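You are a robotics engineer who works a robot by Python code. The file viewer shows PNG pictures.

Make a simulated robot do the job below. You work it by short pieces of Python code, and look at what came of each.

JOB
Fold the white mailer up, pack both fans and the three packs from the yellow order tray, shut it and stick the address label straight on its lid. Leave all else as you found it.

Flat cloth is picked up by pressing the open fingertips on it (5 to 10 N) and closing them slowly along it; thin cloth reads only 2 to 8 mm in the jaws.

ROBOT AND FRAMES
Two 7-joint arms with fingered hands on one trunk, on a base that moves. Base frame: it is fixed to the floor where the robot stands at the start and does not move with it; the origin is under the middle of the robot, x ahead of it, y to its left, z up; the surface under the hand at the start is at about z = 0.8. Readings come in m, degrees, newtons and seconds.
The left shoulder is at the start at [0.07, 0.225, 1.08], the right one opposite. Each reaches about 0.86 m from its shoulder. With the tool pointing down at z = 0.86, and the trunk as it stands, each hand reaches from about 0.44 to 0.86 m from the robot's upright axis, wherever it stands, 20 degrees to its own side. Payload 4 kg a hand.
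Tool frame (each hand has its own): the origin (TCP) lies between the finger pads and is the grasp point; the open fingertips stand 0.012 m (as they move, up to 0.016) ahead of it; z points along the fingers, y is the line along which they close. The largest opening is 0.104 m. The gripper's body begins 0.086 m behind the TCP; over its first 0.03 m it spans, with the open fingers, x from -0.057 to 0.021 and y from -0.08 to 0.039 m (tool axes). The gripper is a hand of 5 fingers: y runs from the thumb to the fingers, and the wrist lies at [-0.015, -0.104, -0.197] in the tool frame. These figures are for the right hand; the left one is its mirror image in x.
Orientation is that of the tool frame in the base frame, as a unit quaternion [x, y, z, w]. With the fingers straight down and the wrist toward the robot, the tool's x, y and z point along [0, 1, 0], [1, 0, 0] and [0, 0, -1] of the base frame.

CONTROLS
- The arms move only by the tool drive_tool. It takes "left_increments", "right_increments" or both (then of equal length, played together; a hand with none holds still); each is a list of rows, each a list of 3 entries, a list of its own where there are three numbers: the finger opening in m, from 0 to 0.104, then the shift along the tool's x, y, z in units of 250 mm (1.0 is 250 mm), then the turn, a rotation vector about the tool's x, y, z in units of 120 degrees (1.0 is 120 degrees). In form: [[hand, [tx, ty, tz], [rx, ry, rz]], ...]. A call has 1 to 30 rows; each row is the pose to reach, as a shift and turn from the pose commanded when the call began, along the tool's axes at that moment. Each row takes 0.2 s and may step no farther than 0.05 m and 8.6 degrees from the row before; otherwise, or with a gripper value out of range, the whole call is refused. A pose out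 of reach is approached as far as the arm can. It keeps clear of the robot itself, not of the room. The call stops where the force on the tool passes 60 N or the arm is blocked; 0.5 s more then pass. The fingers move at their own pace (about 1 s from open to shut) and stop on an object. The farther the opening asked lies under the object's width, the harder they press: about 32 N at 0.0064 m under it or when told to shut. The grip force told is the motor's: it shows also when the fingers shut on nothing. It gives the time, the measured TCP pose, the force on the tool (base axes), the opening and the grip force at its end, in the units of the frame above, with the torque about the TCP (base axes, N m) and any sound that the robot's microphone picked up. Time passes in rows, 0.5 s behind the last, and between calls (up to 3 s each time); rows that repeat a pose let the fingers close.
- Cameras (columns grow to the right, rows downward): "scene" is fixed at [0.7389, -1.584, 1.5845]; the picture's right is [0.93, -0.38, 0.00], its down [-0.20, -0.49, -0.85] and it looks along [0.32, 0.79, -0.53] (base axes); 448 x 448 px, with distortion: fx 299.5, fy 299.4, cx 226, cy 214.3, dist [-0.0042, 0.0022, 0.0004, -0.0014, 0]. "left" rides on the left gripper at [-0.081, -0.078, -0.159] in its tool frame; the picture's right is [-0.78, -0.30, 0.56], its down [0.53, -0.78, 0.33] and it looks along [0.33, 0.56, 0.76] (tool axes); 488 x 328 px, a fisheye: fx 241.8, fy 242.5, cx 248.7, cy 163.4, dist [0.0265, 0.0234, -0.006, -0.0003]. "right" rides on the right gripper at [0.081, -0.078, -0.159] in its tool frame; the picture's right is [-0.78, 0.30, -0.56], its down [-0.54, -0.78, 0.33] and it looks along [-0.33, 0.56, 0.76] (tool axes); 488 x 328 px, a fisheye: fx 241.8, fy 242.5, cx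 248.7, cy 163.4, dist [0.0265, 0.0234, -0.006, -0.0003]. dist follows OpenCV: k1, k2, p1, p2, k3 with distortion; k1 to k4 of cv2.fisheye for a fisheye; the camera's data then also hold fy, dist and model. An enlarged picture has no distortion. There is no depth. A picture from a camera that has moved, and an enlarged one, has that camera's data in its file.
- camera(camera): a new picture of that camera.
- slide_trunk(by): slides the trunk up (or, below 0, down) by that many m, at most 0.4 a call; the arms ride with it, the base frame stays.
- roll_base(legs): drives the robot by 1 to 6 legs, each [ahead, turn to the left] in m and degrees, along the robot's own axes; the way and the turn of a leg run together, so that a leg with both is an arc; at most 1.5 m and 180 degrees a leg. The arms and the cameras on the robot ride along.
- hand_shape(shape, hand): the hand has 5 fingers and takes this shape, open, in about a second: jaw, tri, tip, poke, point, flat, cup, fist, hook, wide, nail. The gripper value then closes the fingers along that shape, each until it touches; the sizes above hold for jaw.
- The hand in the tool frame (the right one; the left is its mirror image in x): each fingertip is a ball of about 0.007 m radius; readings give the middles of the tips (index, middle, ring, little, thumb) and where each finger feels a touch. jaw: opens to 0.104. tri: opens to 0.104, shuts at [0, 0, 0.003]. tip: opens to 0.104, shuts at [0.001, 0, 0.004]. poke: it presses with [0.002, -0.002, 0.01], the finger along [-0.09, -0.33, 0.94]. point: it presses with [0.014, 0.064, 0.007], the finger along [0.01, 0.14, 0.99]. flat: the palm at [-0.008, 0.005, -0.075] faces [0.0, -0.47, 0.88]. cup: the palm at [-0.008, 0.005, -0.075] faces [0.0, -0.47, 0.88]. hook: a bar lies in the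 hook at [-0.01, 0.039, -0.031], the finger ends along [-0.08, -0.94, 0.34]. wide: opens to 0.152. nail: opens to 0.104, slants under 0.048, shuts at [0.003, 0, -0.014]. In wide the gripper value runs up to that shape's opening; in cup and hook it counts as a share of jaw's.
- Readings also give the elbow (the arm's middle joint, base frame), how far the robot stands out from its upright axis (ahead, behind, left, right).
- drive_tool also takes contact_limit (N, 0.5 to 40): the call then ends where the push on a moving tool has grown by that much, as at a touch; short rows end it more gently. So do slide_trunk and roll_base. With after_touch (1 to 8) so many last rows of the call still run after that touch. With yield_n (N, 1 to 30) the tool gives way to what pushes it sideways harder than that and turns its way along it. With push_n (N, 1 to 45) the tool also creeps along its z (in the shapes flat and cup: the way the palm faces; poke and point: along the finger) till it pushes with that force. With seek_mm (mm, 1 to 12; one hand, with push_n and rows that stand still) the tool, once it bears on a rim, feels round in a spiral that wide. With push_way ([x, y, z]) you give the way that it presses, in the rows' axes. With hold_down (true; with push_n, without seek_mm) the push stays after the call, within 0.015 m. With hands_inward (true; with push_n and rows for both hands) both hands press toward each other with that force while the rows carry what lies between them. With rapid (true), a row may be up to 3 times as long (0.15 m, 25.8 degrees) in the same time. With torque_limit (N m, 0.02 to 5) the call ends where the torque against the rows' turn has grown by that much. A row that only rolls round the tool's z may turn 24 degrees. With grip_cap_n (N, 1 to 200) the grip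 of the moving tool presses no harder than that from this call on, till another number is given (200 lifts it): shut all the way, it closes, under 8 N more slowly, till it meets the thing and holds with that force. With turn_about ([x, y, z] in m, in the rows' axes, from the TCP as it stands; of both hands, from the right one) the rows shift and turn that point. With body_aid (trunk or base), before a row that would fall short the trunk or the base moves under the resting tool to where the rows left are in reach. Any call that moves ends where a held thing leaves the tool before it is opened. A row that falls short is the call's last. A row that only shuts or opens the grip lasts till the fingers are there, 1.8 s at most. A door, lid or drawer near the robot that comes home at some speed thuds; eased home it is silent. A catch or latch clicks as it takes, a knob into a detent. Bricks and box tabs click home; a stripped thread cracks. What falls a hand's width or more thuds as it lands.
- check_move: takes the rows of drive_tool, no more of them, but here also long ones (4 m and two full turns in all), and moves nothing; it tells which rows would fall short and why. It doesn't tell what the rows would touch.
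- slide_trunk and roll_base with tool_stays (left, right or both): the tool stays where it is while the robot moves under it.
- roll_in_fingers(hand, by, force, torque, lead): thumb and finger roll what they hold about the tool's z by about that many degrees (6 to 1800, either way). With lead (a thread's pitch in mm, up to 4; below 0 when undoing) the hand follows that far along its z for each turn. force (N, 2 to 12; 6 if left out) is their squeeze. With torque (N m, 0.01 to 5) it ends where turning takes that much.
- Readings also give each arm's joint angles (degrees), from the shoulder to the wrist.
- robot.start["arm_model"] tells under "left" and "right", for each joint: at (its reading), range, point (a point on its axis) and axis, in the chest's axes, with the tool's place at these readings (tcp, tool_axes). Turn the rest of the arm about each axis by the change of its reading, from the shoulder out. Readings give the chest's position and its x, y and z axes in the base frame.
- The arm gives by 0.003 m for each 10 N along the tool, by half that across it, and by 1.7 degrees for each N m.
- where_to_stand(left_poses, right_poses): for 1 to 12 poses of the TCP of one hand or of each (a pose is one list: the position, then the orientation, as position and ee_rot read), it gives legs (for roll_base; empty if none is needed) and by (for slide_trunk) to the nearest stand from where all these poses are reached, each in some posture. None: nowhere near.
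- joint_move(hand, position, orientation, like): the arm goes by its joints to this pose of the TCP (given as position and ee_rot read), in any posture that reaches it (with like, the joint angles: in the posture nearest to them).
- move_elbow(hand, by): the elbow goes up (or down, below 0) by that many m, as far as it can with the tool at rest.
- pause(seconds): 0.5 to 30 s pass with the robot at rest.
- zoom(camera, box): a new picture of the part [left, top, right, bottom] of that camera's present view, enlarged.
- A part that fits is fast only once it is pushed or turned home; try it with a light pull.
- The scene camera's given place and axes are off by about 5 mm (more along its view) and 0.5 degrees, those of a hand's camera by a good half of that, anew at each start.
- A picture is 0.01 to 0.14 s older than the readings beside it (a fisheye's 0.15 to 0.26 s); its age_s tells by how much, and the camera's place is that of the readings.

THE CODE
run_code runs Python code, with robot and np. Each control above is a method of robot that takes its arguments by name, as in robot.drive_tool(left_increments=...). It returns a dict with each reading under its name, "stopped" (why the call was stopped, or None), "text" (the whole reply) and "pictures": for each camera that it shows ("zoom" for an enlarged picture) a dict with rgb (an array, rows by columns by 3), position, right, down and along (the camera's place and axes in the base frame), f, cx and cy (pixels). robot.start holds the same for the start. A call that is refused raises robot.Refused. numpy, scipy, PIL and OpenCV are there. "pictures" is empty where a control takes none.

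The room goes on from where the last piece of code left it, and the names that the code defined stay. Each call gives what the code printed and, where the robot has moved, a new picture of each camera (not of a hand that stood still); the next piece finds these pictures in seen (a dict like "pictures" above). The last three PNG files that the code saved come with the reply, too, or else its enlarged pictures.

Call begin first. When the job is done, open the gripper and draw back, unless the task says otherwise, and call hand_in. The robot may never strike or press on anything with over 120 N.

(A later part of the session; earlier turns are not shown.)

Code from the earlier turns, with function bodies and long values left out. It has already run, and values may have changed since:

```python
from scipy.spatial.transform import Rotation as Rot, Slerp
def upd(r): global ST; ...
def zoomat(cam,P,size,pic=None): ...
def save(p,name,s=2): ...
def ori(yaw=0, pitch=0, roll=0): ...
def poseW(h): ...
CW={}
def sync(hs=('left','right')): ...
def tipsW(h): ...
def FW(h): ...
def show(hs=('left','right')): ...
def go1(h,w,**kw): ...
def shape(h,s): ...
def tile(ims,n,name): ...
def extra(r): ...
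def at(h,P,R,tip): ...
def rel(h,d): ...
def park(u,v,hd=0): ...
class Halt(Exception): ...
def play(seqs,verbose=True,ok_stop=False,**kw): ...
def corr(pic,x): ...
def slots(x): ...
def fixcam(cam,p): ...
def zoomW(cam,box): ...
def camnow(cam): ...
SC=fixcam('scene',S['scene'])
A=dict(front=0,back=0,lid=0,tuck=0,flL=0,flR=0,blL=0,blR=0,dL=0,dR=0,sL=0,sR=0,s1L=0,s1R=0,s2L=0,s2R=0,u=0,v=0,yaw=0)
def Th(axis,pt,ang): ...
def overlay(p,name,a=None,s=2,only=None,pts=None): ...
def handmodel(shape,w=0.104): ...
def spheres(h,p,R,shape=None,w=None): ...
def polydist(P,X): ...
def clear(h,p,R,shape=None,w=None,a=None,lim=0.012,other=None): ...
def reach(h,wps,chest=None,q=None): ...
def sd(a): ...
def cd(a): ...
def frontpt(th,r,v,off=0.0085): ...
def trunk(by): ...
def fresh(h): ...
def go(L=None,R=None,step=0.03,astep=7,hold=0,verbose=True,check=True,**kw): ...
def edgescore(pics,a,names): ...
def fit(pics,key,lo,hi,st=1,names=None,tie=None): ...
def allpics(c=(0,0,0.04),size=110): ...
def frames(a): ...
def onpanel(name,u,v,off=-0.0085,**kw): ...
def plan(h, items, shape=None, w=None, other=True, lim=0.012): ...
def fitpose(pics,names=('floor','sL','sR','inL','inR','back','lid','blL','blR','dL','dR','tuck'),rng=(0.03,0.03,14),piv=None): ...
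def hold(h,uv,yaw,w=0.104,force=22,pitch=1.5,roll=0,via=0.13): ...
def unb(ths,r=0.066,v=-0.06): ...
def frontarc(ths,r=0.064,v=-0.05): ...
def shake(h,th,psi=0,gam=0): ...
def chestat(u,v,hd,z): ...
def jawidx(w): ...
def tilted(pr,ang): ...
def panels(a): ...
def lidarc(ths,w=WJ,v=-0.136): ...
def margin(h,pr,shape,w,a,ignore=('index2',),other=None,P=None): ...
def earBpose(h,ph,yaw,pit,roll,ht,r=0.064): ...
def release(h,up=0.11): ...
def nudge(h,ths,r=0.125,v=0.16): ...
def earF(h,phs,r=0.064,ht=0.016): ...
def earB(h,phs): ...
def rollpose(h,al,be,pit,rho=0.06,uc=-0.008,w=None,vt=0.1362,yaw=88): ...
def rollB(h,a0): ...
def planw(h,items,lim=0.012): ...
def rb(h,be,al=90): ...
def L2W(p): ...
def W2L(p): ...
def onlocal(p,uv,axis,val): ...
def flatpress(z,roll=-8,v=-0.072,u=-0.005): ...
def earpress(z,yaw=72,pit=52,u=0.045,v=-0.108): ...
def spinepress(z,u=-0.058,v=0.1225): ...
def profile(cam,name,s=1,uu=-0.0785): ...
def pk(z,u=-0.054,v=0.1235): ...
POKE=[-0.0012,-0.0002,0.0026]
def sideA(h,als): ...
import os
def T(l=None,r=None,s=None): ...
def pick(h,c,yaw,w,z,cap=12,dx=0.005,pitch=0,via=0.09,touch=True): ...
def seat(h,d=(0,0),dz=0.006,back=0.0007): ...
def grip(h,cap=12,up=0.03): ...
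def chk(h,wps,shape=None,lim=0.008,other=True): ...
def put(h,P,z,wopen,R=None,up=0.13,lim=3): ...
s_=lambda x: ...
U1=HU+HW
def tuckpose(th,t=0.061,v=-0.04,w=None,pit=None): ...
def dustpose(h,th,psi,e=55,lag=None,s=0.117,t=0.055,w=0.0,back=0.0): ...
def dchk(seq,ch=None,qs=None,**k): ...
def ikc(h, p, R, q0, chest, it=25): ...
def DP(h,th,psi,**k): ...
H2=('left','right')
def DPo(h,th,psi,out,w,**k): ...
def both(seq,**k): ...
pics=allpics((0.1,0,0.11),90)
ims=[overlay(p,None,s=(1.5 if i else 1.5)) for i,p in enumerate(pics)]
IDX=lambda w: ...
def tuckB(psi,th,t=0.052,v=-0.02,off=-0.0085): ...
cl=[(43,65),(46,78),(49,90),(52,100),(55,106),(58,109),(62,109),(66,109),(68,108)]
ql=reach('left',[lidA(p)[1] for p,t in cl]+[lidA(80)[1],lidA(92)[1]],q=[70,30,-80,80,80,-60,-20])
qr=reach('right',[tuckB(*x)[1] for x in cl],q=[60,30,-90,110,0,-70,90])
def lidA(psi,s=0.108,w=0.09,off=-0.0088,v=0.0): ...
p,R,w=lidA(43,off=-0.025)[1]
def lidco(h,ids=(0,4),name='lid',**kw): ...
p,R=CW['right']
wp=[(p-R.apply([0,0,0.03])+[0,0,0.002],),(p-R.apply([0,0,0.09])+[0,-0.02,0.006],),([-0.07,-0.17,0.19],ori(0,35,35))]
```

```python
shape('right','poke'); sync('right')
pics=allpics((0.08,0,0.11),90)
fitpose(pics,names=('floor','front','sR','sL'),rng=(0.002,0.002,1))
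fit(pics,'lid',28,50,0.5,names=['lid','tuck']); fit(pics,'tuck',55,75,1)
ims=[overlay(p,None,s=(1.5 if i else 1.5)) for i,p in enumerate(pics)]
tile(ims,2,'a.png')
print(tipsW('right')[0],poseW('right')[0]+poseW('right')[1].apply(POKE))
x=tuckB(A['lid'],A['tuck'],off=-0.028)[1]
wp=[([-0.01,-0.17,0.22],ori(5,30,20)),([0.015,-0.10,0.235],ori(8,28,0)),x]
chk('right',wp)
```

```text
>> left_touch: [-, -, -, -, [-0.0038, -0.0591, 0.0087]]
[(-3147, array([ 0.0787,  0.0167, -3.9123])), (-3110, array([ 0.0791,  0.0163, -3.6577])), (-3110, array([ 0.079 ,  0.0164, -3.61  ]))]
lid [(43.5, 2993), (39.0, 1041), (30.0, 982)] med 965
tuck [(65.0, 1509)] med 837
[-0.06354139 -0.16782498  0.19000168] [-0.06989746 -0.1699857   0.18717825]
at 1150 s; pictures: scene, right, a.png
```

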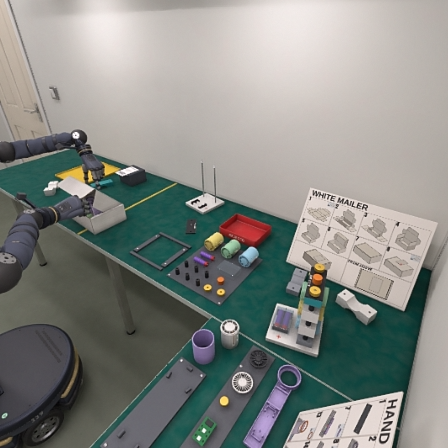

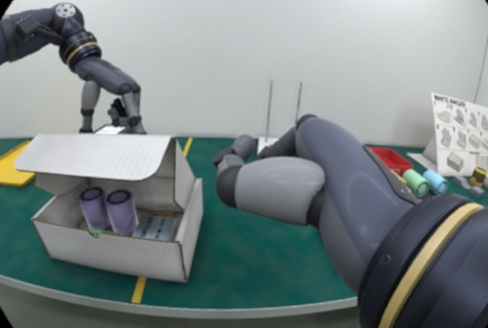

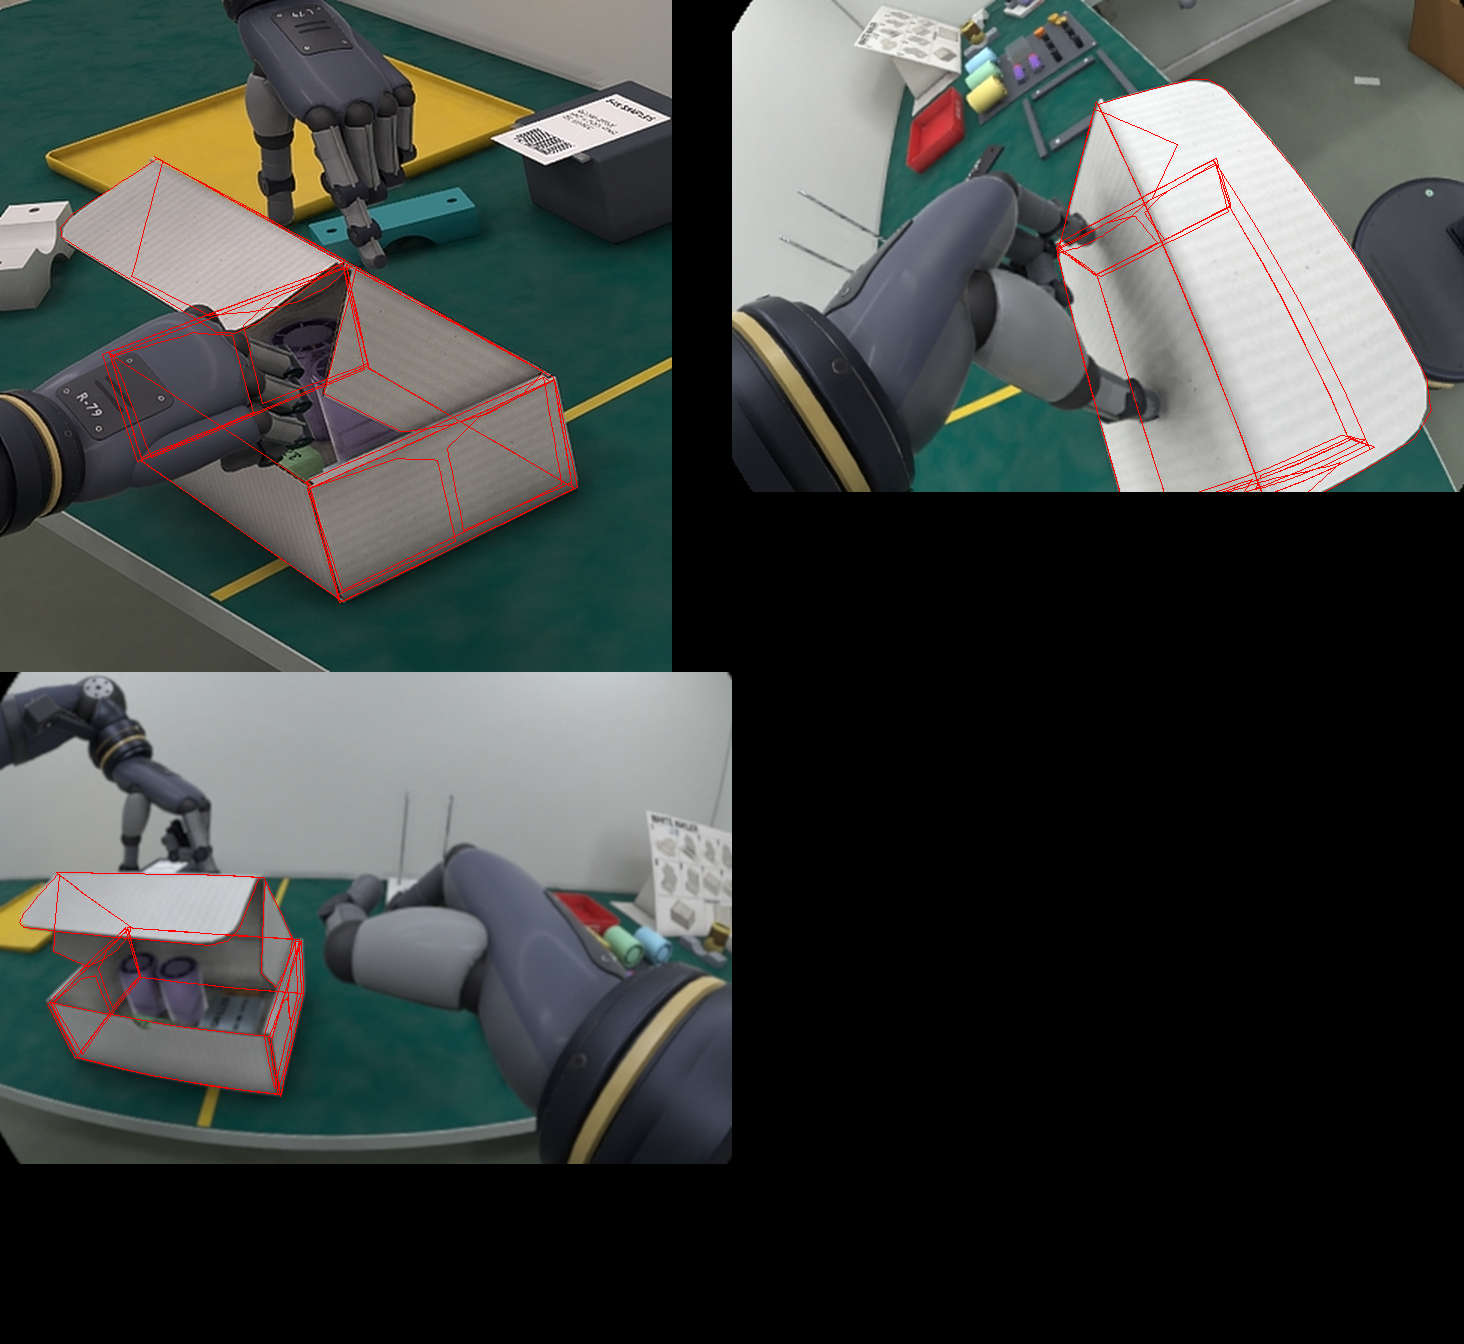

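```python
A.update(yaw=-4.1,u=0.079,v=0.0167)
go1('right',[wp[0]+(0.0,),wp[1],wp[2]],hold=2); sync('right')
p,R=poseW('right'); tp=R.inv().apply(tipsW('right')[0]-p); print(tp*[-1,1,1],POKE)
print(lidco('right',(0,),'tuck'))
def close(seq,**k):
    return go(L=[lidA(p)[1] for p,t in seq],R=[tuckB(p,t)[1] for p,t in seq],step=0.005,astep=4,ok_stop=True,**k)
go1('right',[tuckB(43.5,65,off=-0.0095)[1]],step=0.005,hold=1)
sync()
for sq in ([(44.5,70),(46,78)],[(47.5,84),(49,90)],[(50.5,95),(52,100)],[(54,104),(56,108)]):
    close(sq)
    if max(np.linalg.norm(FW(h)) for h in H2)>14: break
A.update(lid=sq[-1][0],tuck=sq[-1][1])
pics=allpics((0.06,0,0.1),80)
fitpose(pics,names=('floor','front','sR','sL'),rng=(0.004,0.003,1))
fit(pics,'lid',48,64,0.5,names=['lid']); fit(pics,'tuck',90,118,1)
ims=[overlay(p,None,s=(1.5 if i else 1.5)) for i,p in enumerate(pics)]
tile(ims,2,'a.png')
```

```text
R p [-0.0018  0.0025  0.2164] ypr [ 8.1 29.7 -0.2] F [ 0.3 -0.2  0.1] w 0.0 gf 0.0 poke q [50, 26, -70, 129, -3, -89, 66] err [0.8 1.7 0.2]
[-0.0021  0.0015  0.002 ] [-0.0012, -0.0002, 0.0026]
[array([ 0.373 , -0.0174, -0.0283])]
R p [ 0.0016 -0.0017  0.1985] ypr [ 7.9 29.5  0.1] F [-0.4  0.8 -0.1] w 0.0 gf 0.0 poke q [48, 27, -70, 128, -5, -85, 67] err [-1.2 -2.4  0. ]
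  touch right [[0.0038, 0.0035, 0.011], None, None, None, None]
L p [0.0957 0.0172 0.1684] ypr [-92.3   1.2  -8.4] F [-0.   0.5 -0.3] w 0.0943 gf 0.0 tip q [71, 15, -62, 58, 97, -80, -49] err [-0.5  1.7 -0.2]
R p [0.0013 0.001  0.1799] ypr [ 8.1 36.6 -0.2] F [-1.2 -0.3  0.7] w 0.0 gf 0.1 poke q [44, 29, -76, 127, -18, -80, 72] err [0.  0.2 1. ]
  touch right [[-0.0009, -0.0018, 0.0086], None, None, None, None]
L p [0.0907 0.0165 0.1654] ypr [-92.2   1.5  -7.8] F [-0.4 -0.  -0.5] w 0.0931 gf 0.1 tip q [70, 16, -62, 61, 96, -79, -49] err [-1.2  0.6  0.5]
R p [0.0017 0.     0.1618] ypr [ 8.1 43.6 -0. ] F [-1.5 -0.2  2.1] w 0.0 gf 0.1 poke q [40, 30, -79, 124, -32, -75, 78] err [-0.4 -0.6  0.9]
  touch right [[-0.0021, -0.0025, 0.0078], None, None, None, None]
L p [0.0873 0.0158 0.1612] ypr [-92.2   1.6  -7.1] F [0.5 0.5 0.9] w 0.0931 gf 0.1 tip q [69, 17, -62, 63, 95, -78, -48] err [-0.5 -0.4  0.2]
R p [0.0034 0.0017 0.1456] ypr [ 7.8 49.3 -0.3] F [-4.3  0.2  1. ] w 0.0 gf 0.0 poke q [36, 30, -81, 120, -44, -72, 84] err [-1.3  1.3 -0.3]
  touch left [None, None, None, None, [-0.0036, -0.0592, 0.0098]]
  touch right [[-0.003, 0.0034, 0.0107], None, None, None, None]
L p [0.0812 0.0189 0.1555] ypr [-92.    1.2  -6. ] F [ 1.5 -0.2  2. ] w 0.093 gf 0.1 tip q [68, 18, -63, 66, 94, -76, -47] err [-1.5  2.3  0.1]
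R p [0.0063 0.     0.131 ] ypr [ 7.8 54.9 -0.2] F [-3.9 -0.2  0.8] w 0.0 gf 0.1 poke q [34, 30, -83, 114, -55, -70, 92] err [-0.6 -0.2  0.2]
[(-2575, array([ 0.0784,  0.0184, -3.9098])), (-2572, array([ 0.0784,  0.0185, -3.9482])), (-2566, array([ 0.0784,  0.0191, -3.7921]))]
lid [(57.0, 1121), (55.5, 1087), (51.5, 672)] med 664
tuck [(110.0, 951), (105.0, 839), (107.0, 838)] med 676
at 1160 s; pictures: scene, right, left, a.png
```

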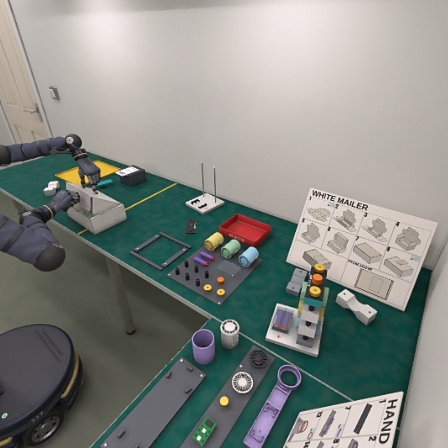

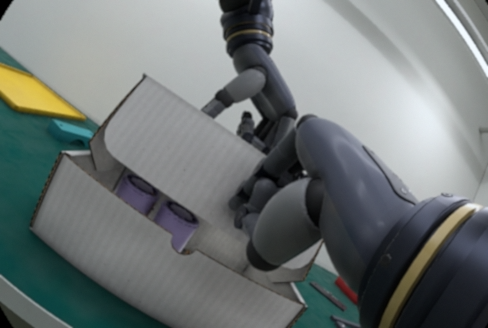

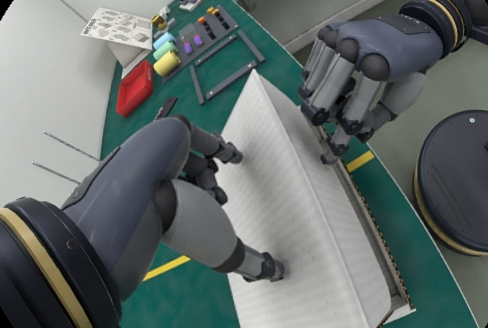

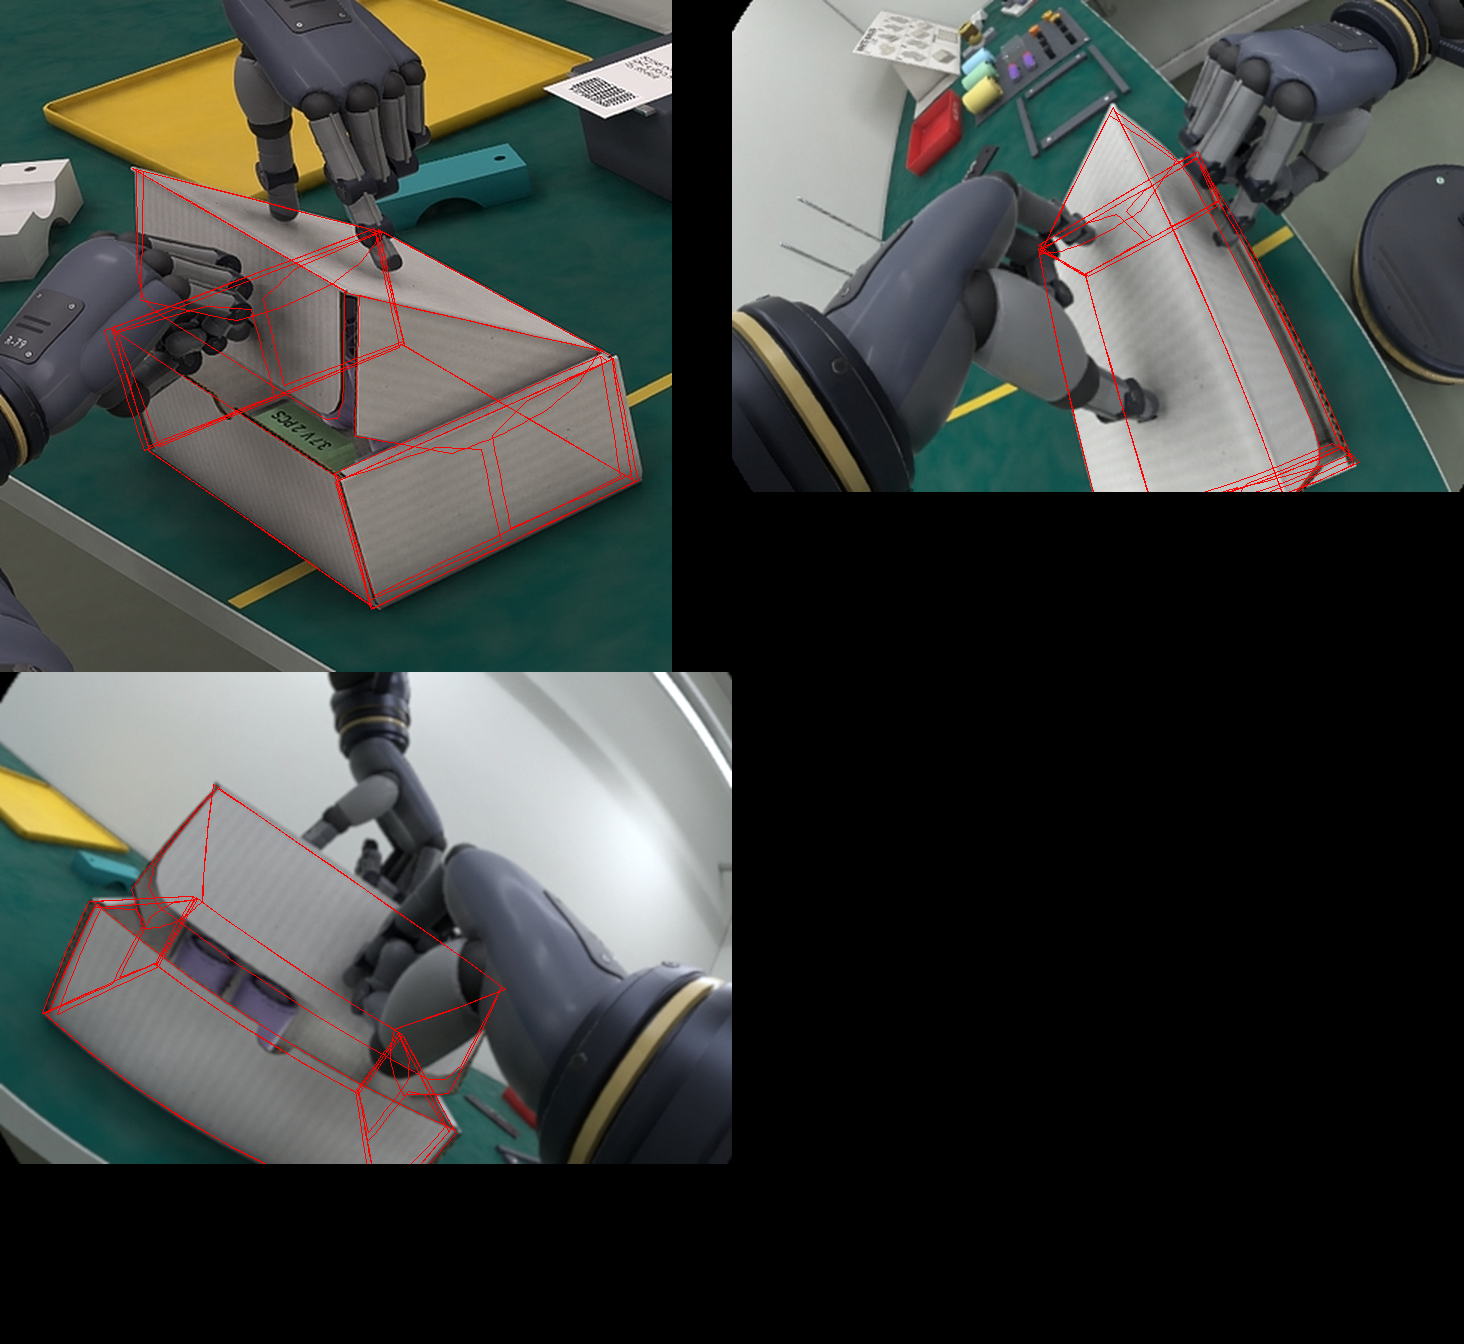

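```python
A.update(u=0.079,v=0.0172,yaw=-4.0)
for sq in ([(58,108),(60,108)],[(62,108),(64,108)],[(66,107.5),(68,107)]):
    close(sq)
    if max(np.linalg.norm(FW(h)) for h in H2)>12: break
A.update(lid=sq[-1][0],tuck=sq[-1][1])
pics=allpics((0.06,0,0.1),80)
fit(pics,'lid',58,74,0.5,names=['lid'])
ims=[overlay(p,None,s=(1.5 if i else 1.5),only=[]) for i,p in enumerate(pics)]
tile(ims,2,'a.png')
```

```text
touch left [None, None, None, None, [-0.0049, -0.0557, 0.0104]]
  touch right [[-0.0035, 0.0044, 0.0098], None, None, None, None]
L p [0.0768 0.018  0.1509] ypr [-92.4   1.4  -5. ] F [1.  0.4 0.4] w 0.0956 gf 0.1 tip q [67, 19, -63, 69, 93, -75, -46] err [-1.1  0.6  1.4]
R p [0.0034 0.0017 0.1182] ypr [ 8.1 56.4  0.1] F [-3.4  0.   2.6] w 0.0 gf 0.1 poke q [33, 30, -84, 112, -59, -69, 95] err [-0.5  0.9 -1.7]
  touch left [None, None, None, None, [-0.0028, -0.0533, 0.0102]]
  touch right [[-0.0025, -0.0054, 0.007], None, None, None, None]
L p [0.072  0.0173 0.1443] ypr [-92.    1.3  -4. ] F [0.2 0.2 0. ] w 0.0948 gf 0.0 tip q [66, 20, -63, 71, 92, -73, -46] err [-1.5 -0.4  1. ]
R p [0.0029 0.0018 0.108 ] ypr [ 8.  58.5  0.1] F [-1.1  0.5  1.4] w 0.0 gf 0.0 poke q [32, 29, -85, 109, -64, -69, 99] err [ 1.2  0.8 -0.9]
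  touch left [None, None, None, None, [-0.0034, -0.06, 0.0099]]
  touch right [[-0.003, -0.0006, 0.0077], None, None, None, None]
L p [0.0681 0.0183 0.1377] ypr [-92.2   1.5  -3.4] F [1.2 0.6 1.7] w 0.0929 gf 0.1 tip q [65, 21, -63, 73, 91, -72, -45] err [-1.5  0.4  0.8]
R p [-0.002   0.0027  0.0974] ypr [ 8.2 60.  -0.1] F [-2.3  0.7 -0.2] w 0.0 gf 0.1 poke q [31, 29, -86, 107, -68, -69, 102] err [-1.5  1.6 -0.5]
lid [(69.0, 1076), (67.0, 967), (61.0, 677)] med 653
at 1164 s; pictures: scene, right, left, a.png
```

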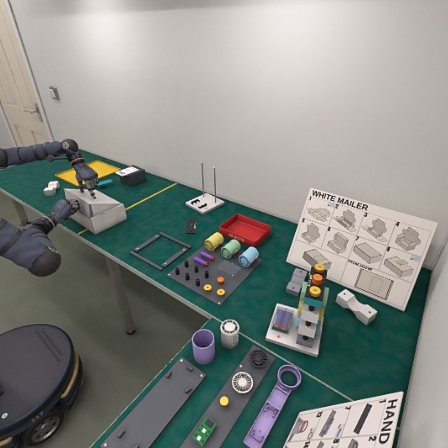

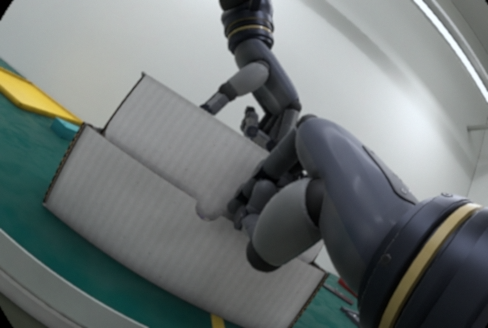

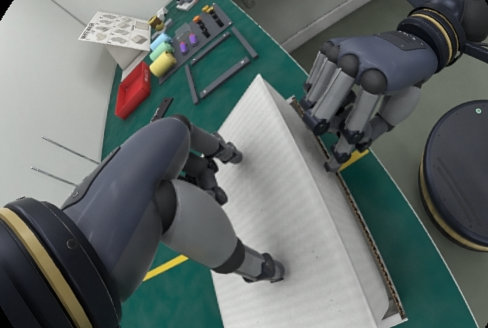

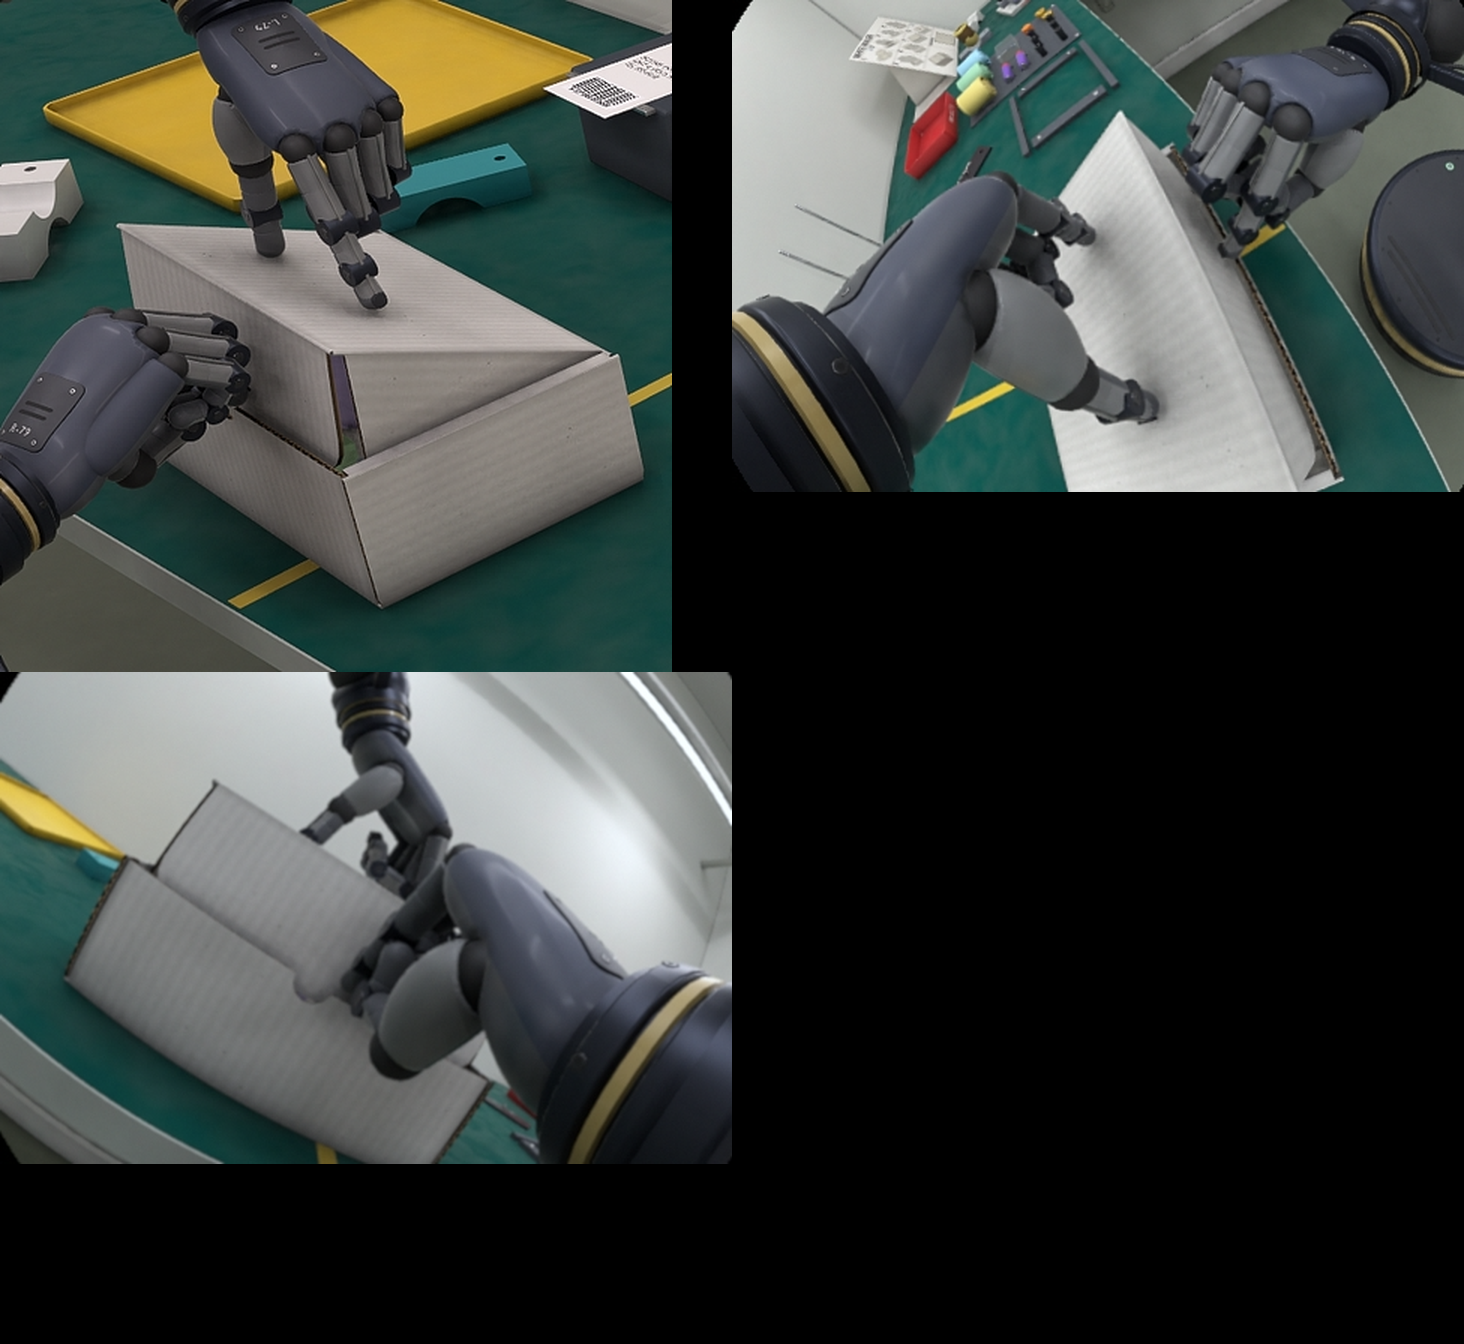

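```python
sync('right')
go1('right',[rel('right',[-0.02,0,0.006])],step=0.006,ok_stop=True,verbose=False)
go1('right',[([-0.06,-0.08,0.12],ori(12,45))],ok_stop=True,verbose=False)
for ps in ((71,74,77),(80,83,86),(88,90),(91.5,93)):
    go1('left',[lidA(p,s=np.interp(p,[68,85],[0.108,0.125]))[1] for p in ps],step=0.004,ok_stop=True,hold=1)
    if np.linalg.norm(FW('left'))>14: break
print(tipsW('left')[[0,4]])
A.update(lid=92,tuck=90)
pics=allpics((0.07,0.015,0.06),70)
ims=[overlay(p,None,s=(1.5 if i else 1.5),only=[]) for i,p in enumerate(pics)]
tile(ims,2,'a.png')
```

```text
touch left [None, None, None, None, [-0.0025, -0.0573, 0.0101]]
L p [0.0522 0.021  0.125 ] ypr [-92.    1.5  -0.9] F [ 0.8 -0.   1.5] w 0.094 gf 0.1 tip q [62, 24, -64, 80, 88, -69, -43] err [-1.7  1.9  1.3]
  touch left [None, None, None, None, [-0.0031, -0.0579, 0.0103]]
L p [0.0406 0.0197 0.1088] ypr [-92.1   1.3  -0.1] F [0.9 1.1 2.6] w 0.0929 gf 0.1 tip q [60, 25, -65, 82, 86, -67, -42] err [-0.7 -0.2  2. ]
  touch left [None, None, None, None, [-0.0033, -0.0578, 0.0097]]
L p [0.0401 0.0201 0.0994] ypr [-92.1   1.2  -0.2] F [0.1 0.4 2.3] w 0.0916 gf 0.0 tip q [59, 25, -65, 82, 86, -66, -42] err [0.1 0.1 1.3]
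  touch left [None, None, None, None, [0.0009, -0.0533, 0.0098]]
L p [0.0386 0.0202 0.094 ] ypr [-92.1   1.4  -0.2] F [ 0.1 -0.4  1.8] w 0.0943 gf 0.0 tip q [58, 25, -65, 82, 85, -66, -43] err [-0.9  0.2  2.4]
[[ 0.03656205 -0.03040106  0.09110142]
 [ 0.03942251  0.07255559  0.08956357]]
at 1171 s; pictures: scene, right, left, a.png
```

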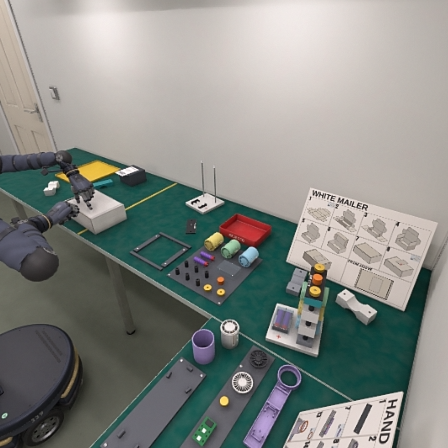

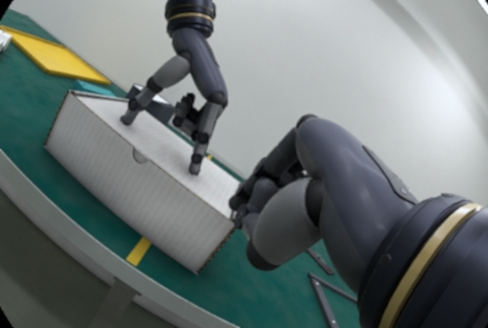

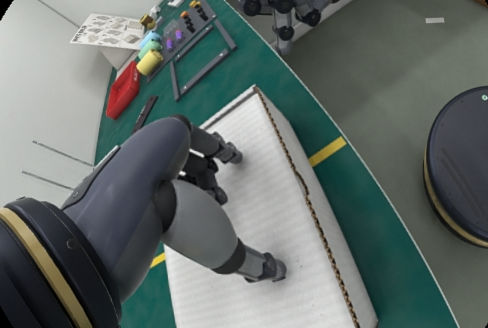

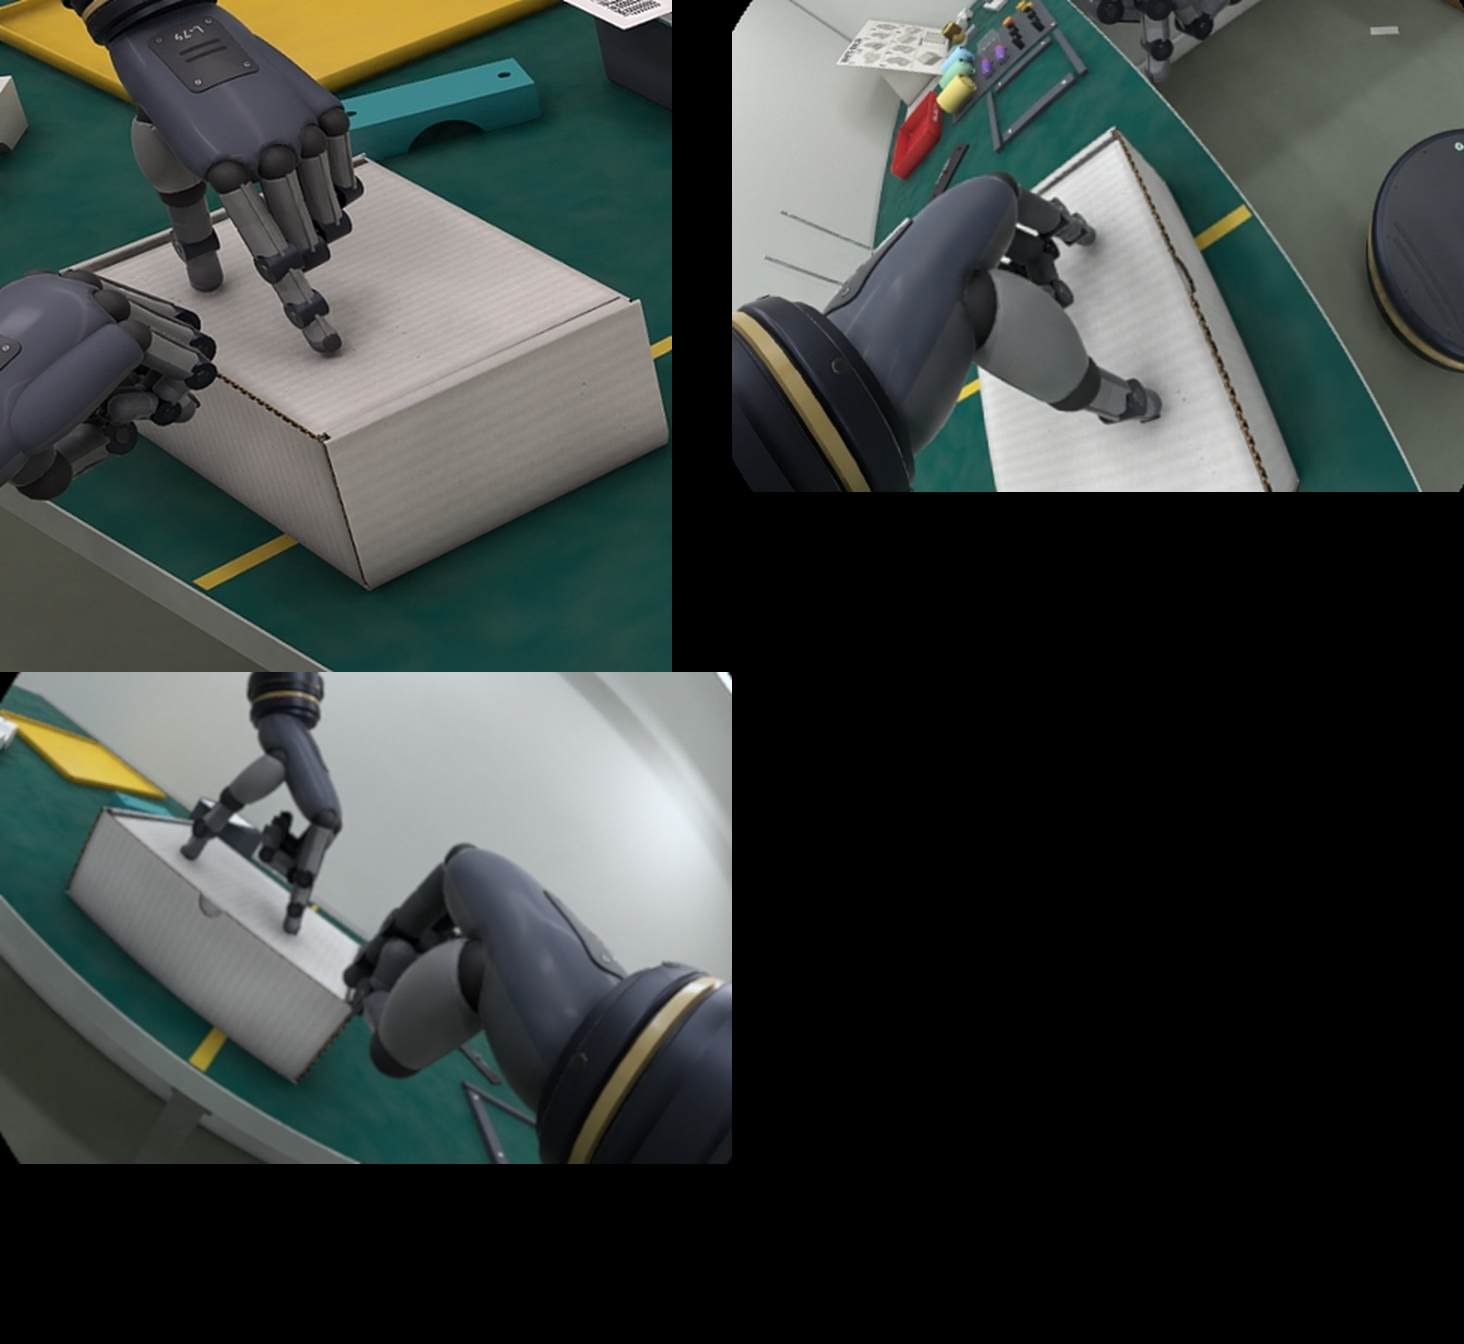

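```python
r=go1('left',[rel('left',[0,0,-0.008])],step=0.001,contact_limit=5,hold=1); print(tipsW('left')[[0,4]])
sync('left'); go1('left',[rel('left',[0,0,0.02])],step=0.003,ok_stop=True,verbose=False)
go1('left',[([0.03,0.12,0.19],ori(-60,5))],verbose=False)
z0=zoomat('scene',L2W([-0.06,-0.08,0.08]),40,SC); z0r=zoomat('right',L2W([-0.07,0.0,0.08]),200)
r=upd(robot.pause(seconds=20)); extra(r)
z1=zoomat('scene',L2W([-0.06,-0.08,0.08]),40,SC); z1r=zoomat('right',L2W([-0.07,0.0,0.08]),200)
tile([save(z,'t.png',1.5) for z in(z0,z0r,z1,z1r)],2,'a.png'); os.remove('t.png')
```

```text
>> stopped in row 6 (left hand): the force on the tool changed by as much as was asked; the commanded pose now lies on the row's line, as far along as the tool got
  touch left [None, None, None, None, [-0.004, -0.0384, 0.0132]]
L p [0.038  0.0203 0.0938] ypr [-91.8   0.8   0. ] F [-0.3  2.2  7.5] w 0.0434 gf 18.6 tip q [58, 25, -65, 82, 85, -66, -42] err [0. 0. 0.]
[[ 0.03636607 -0.00710847  0.08719823]
 [ 0.03905535  0.05475234  0.08779657]]
  >> stopped in row 3 (left hand): the held thing left the tool; the commanded pose is now the measured one
at 1196 s; pictures: scene, left, a.png
```

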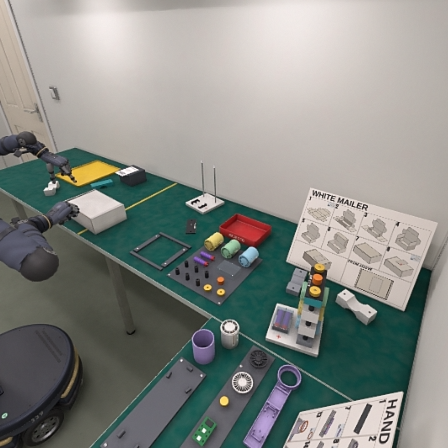

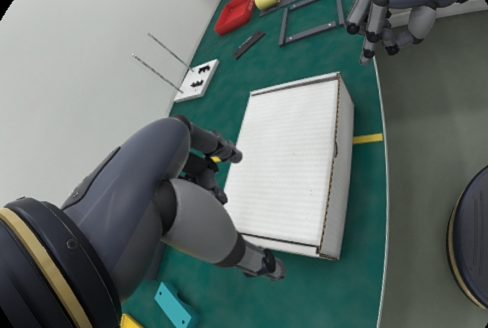

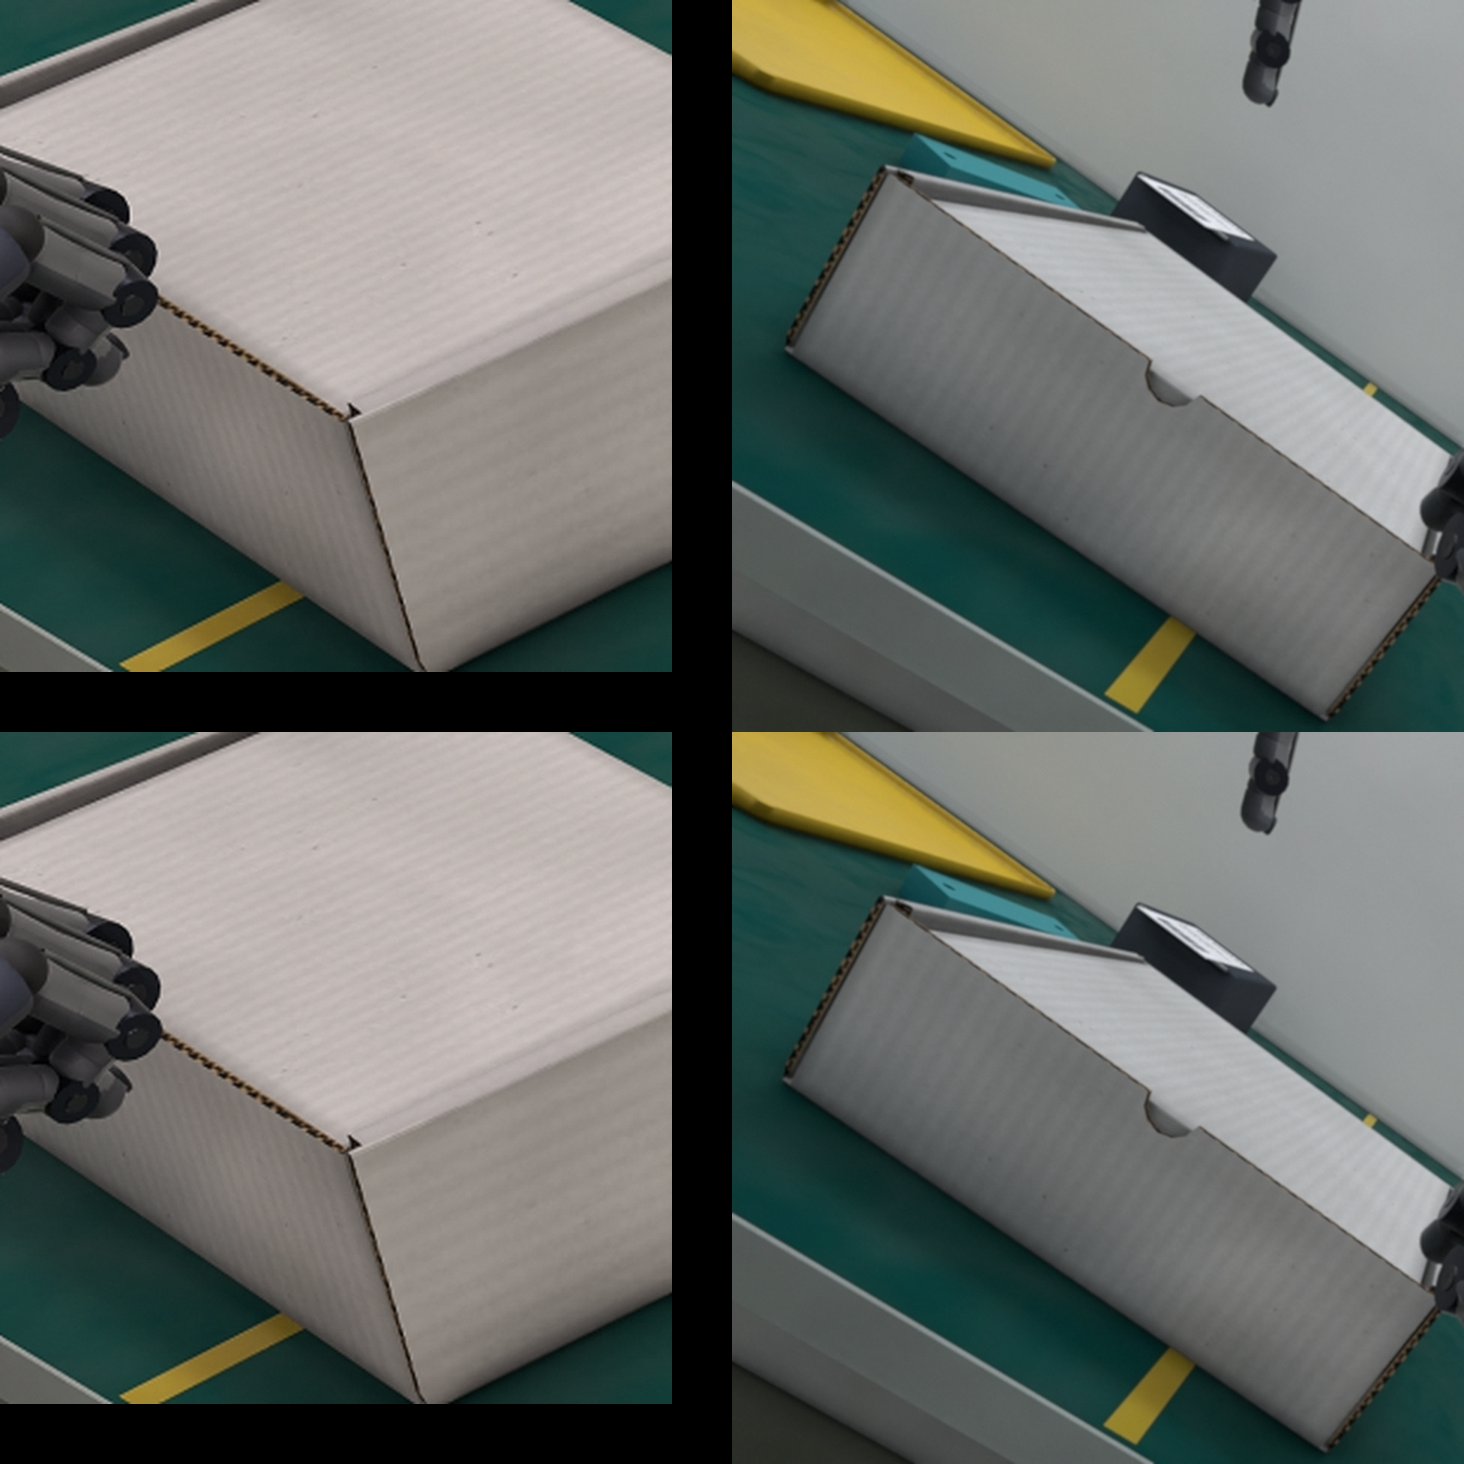

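```python
A.update(lid=93,tuck=88)
go(L=[([0.02,0.27,0.2],ori(-20,15),0.06)],R=[([-0.02,-0.22,0.18],ori(20,20))],verbose=False)
shape('left','jaw'); shape('right','jaw'); sync()
park(-0.37,0.08,0)
show(['left','right'])
wl=[([0.27,0.33,0.17],ori(-15,25),0.06)]; wr=[([0.24,0.03,0.19],ori(10,25),0.06)]
print(chk('left',wl),chk('right',wr))
```

```text
[[0, np.float64(17.32214293212428)], [np.float64(0.1335977897482089), 0], [0, np.float64(-12.922142932124274)]]
(np.float64(-0.37133174386237183), np.float64(0.07654060857036313), np.float64(0.10000000000000142))
L p [0.131  0.3367 0.201 ] ypr [-16.1  15.2  -0.1] F [ 0.7 -0.7  0.4] w 0.0954 gf 0.1 jaw q [37, 75, -44, 130, 43, -51, 45] err [0. 0. 0.]
R p [ 0.1292 -0.157   0.1785] ypr [23.5 20.1  0.2] F [-0.2  1.5 -0.7] w 0.1026 gf 0.2 jaw q [64, 77, -82, 129, 30, -35, 56] err [0. 0. 0.]
0 0
at 1204 s; pictures: scene, right, left
```

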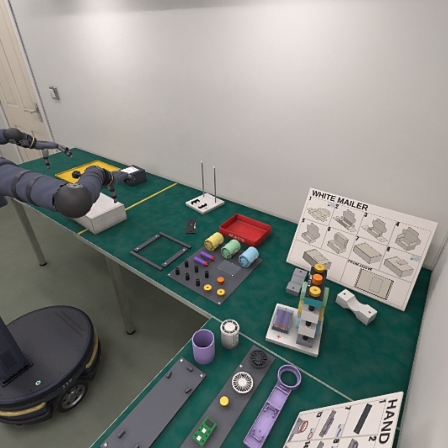

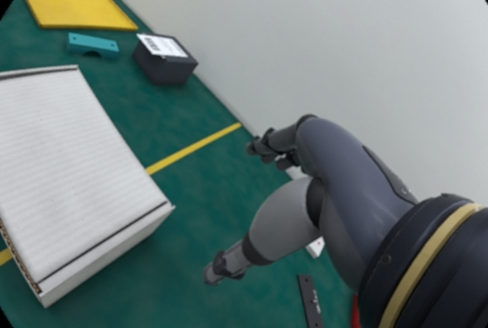

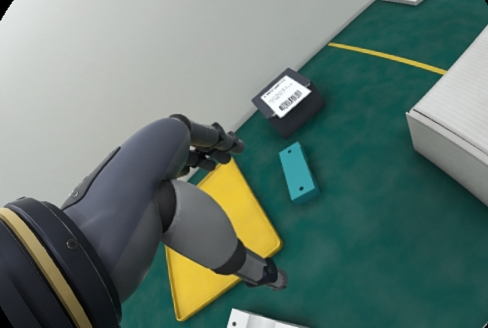

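```python
wl=[([0.33,0.33,0.14],ori(-25,25),0.06)]; wr=[([0.33,0.05,0.11],ori(25,40),0.06)]
assert not chk('left',wl) and not chk('right',wr)
go(L=wl,R=wr,hold=2)
c=[0.45,0.2,0.065]
zl=zoomat('left',c,130); zr=zoomat('right',c,150); zs=zoomat('scene',c,36,SC)
sh=robot.zoom(camera='scene',box=[335,245,410,320])['pictures']['zoom']
tile([save(z,'t.png',1.6) for z in(zl,zr,zs,sh)],2,'a.png'); os.remove('t.png')
```

```text
L p [0.332  0.3305 0.1407] ypr [-24.8  25.1  -0.1] F [ 0.5  0.3 -0.9] w 0.0597 gf 0.0 jaw q [51, 48, -56, 81, 64, -27, 1] err [2.  0.5 0.7]
R p [0.3309 0.0523 0.1105] ypr [25.2 40.2  0. ] F [-0.4 -0.   1. ] w 0.059 gf 0.0 jaw q [49, 25, -68, 81, -15, -25, 73] err [0.9 2.3 0.5]
at 1209 s; pictures: scene, right, left, a.png
```

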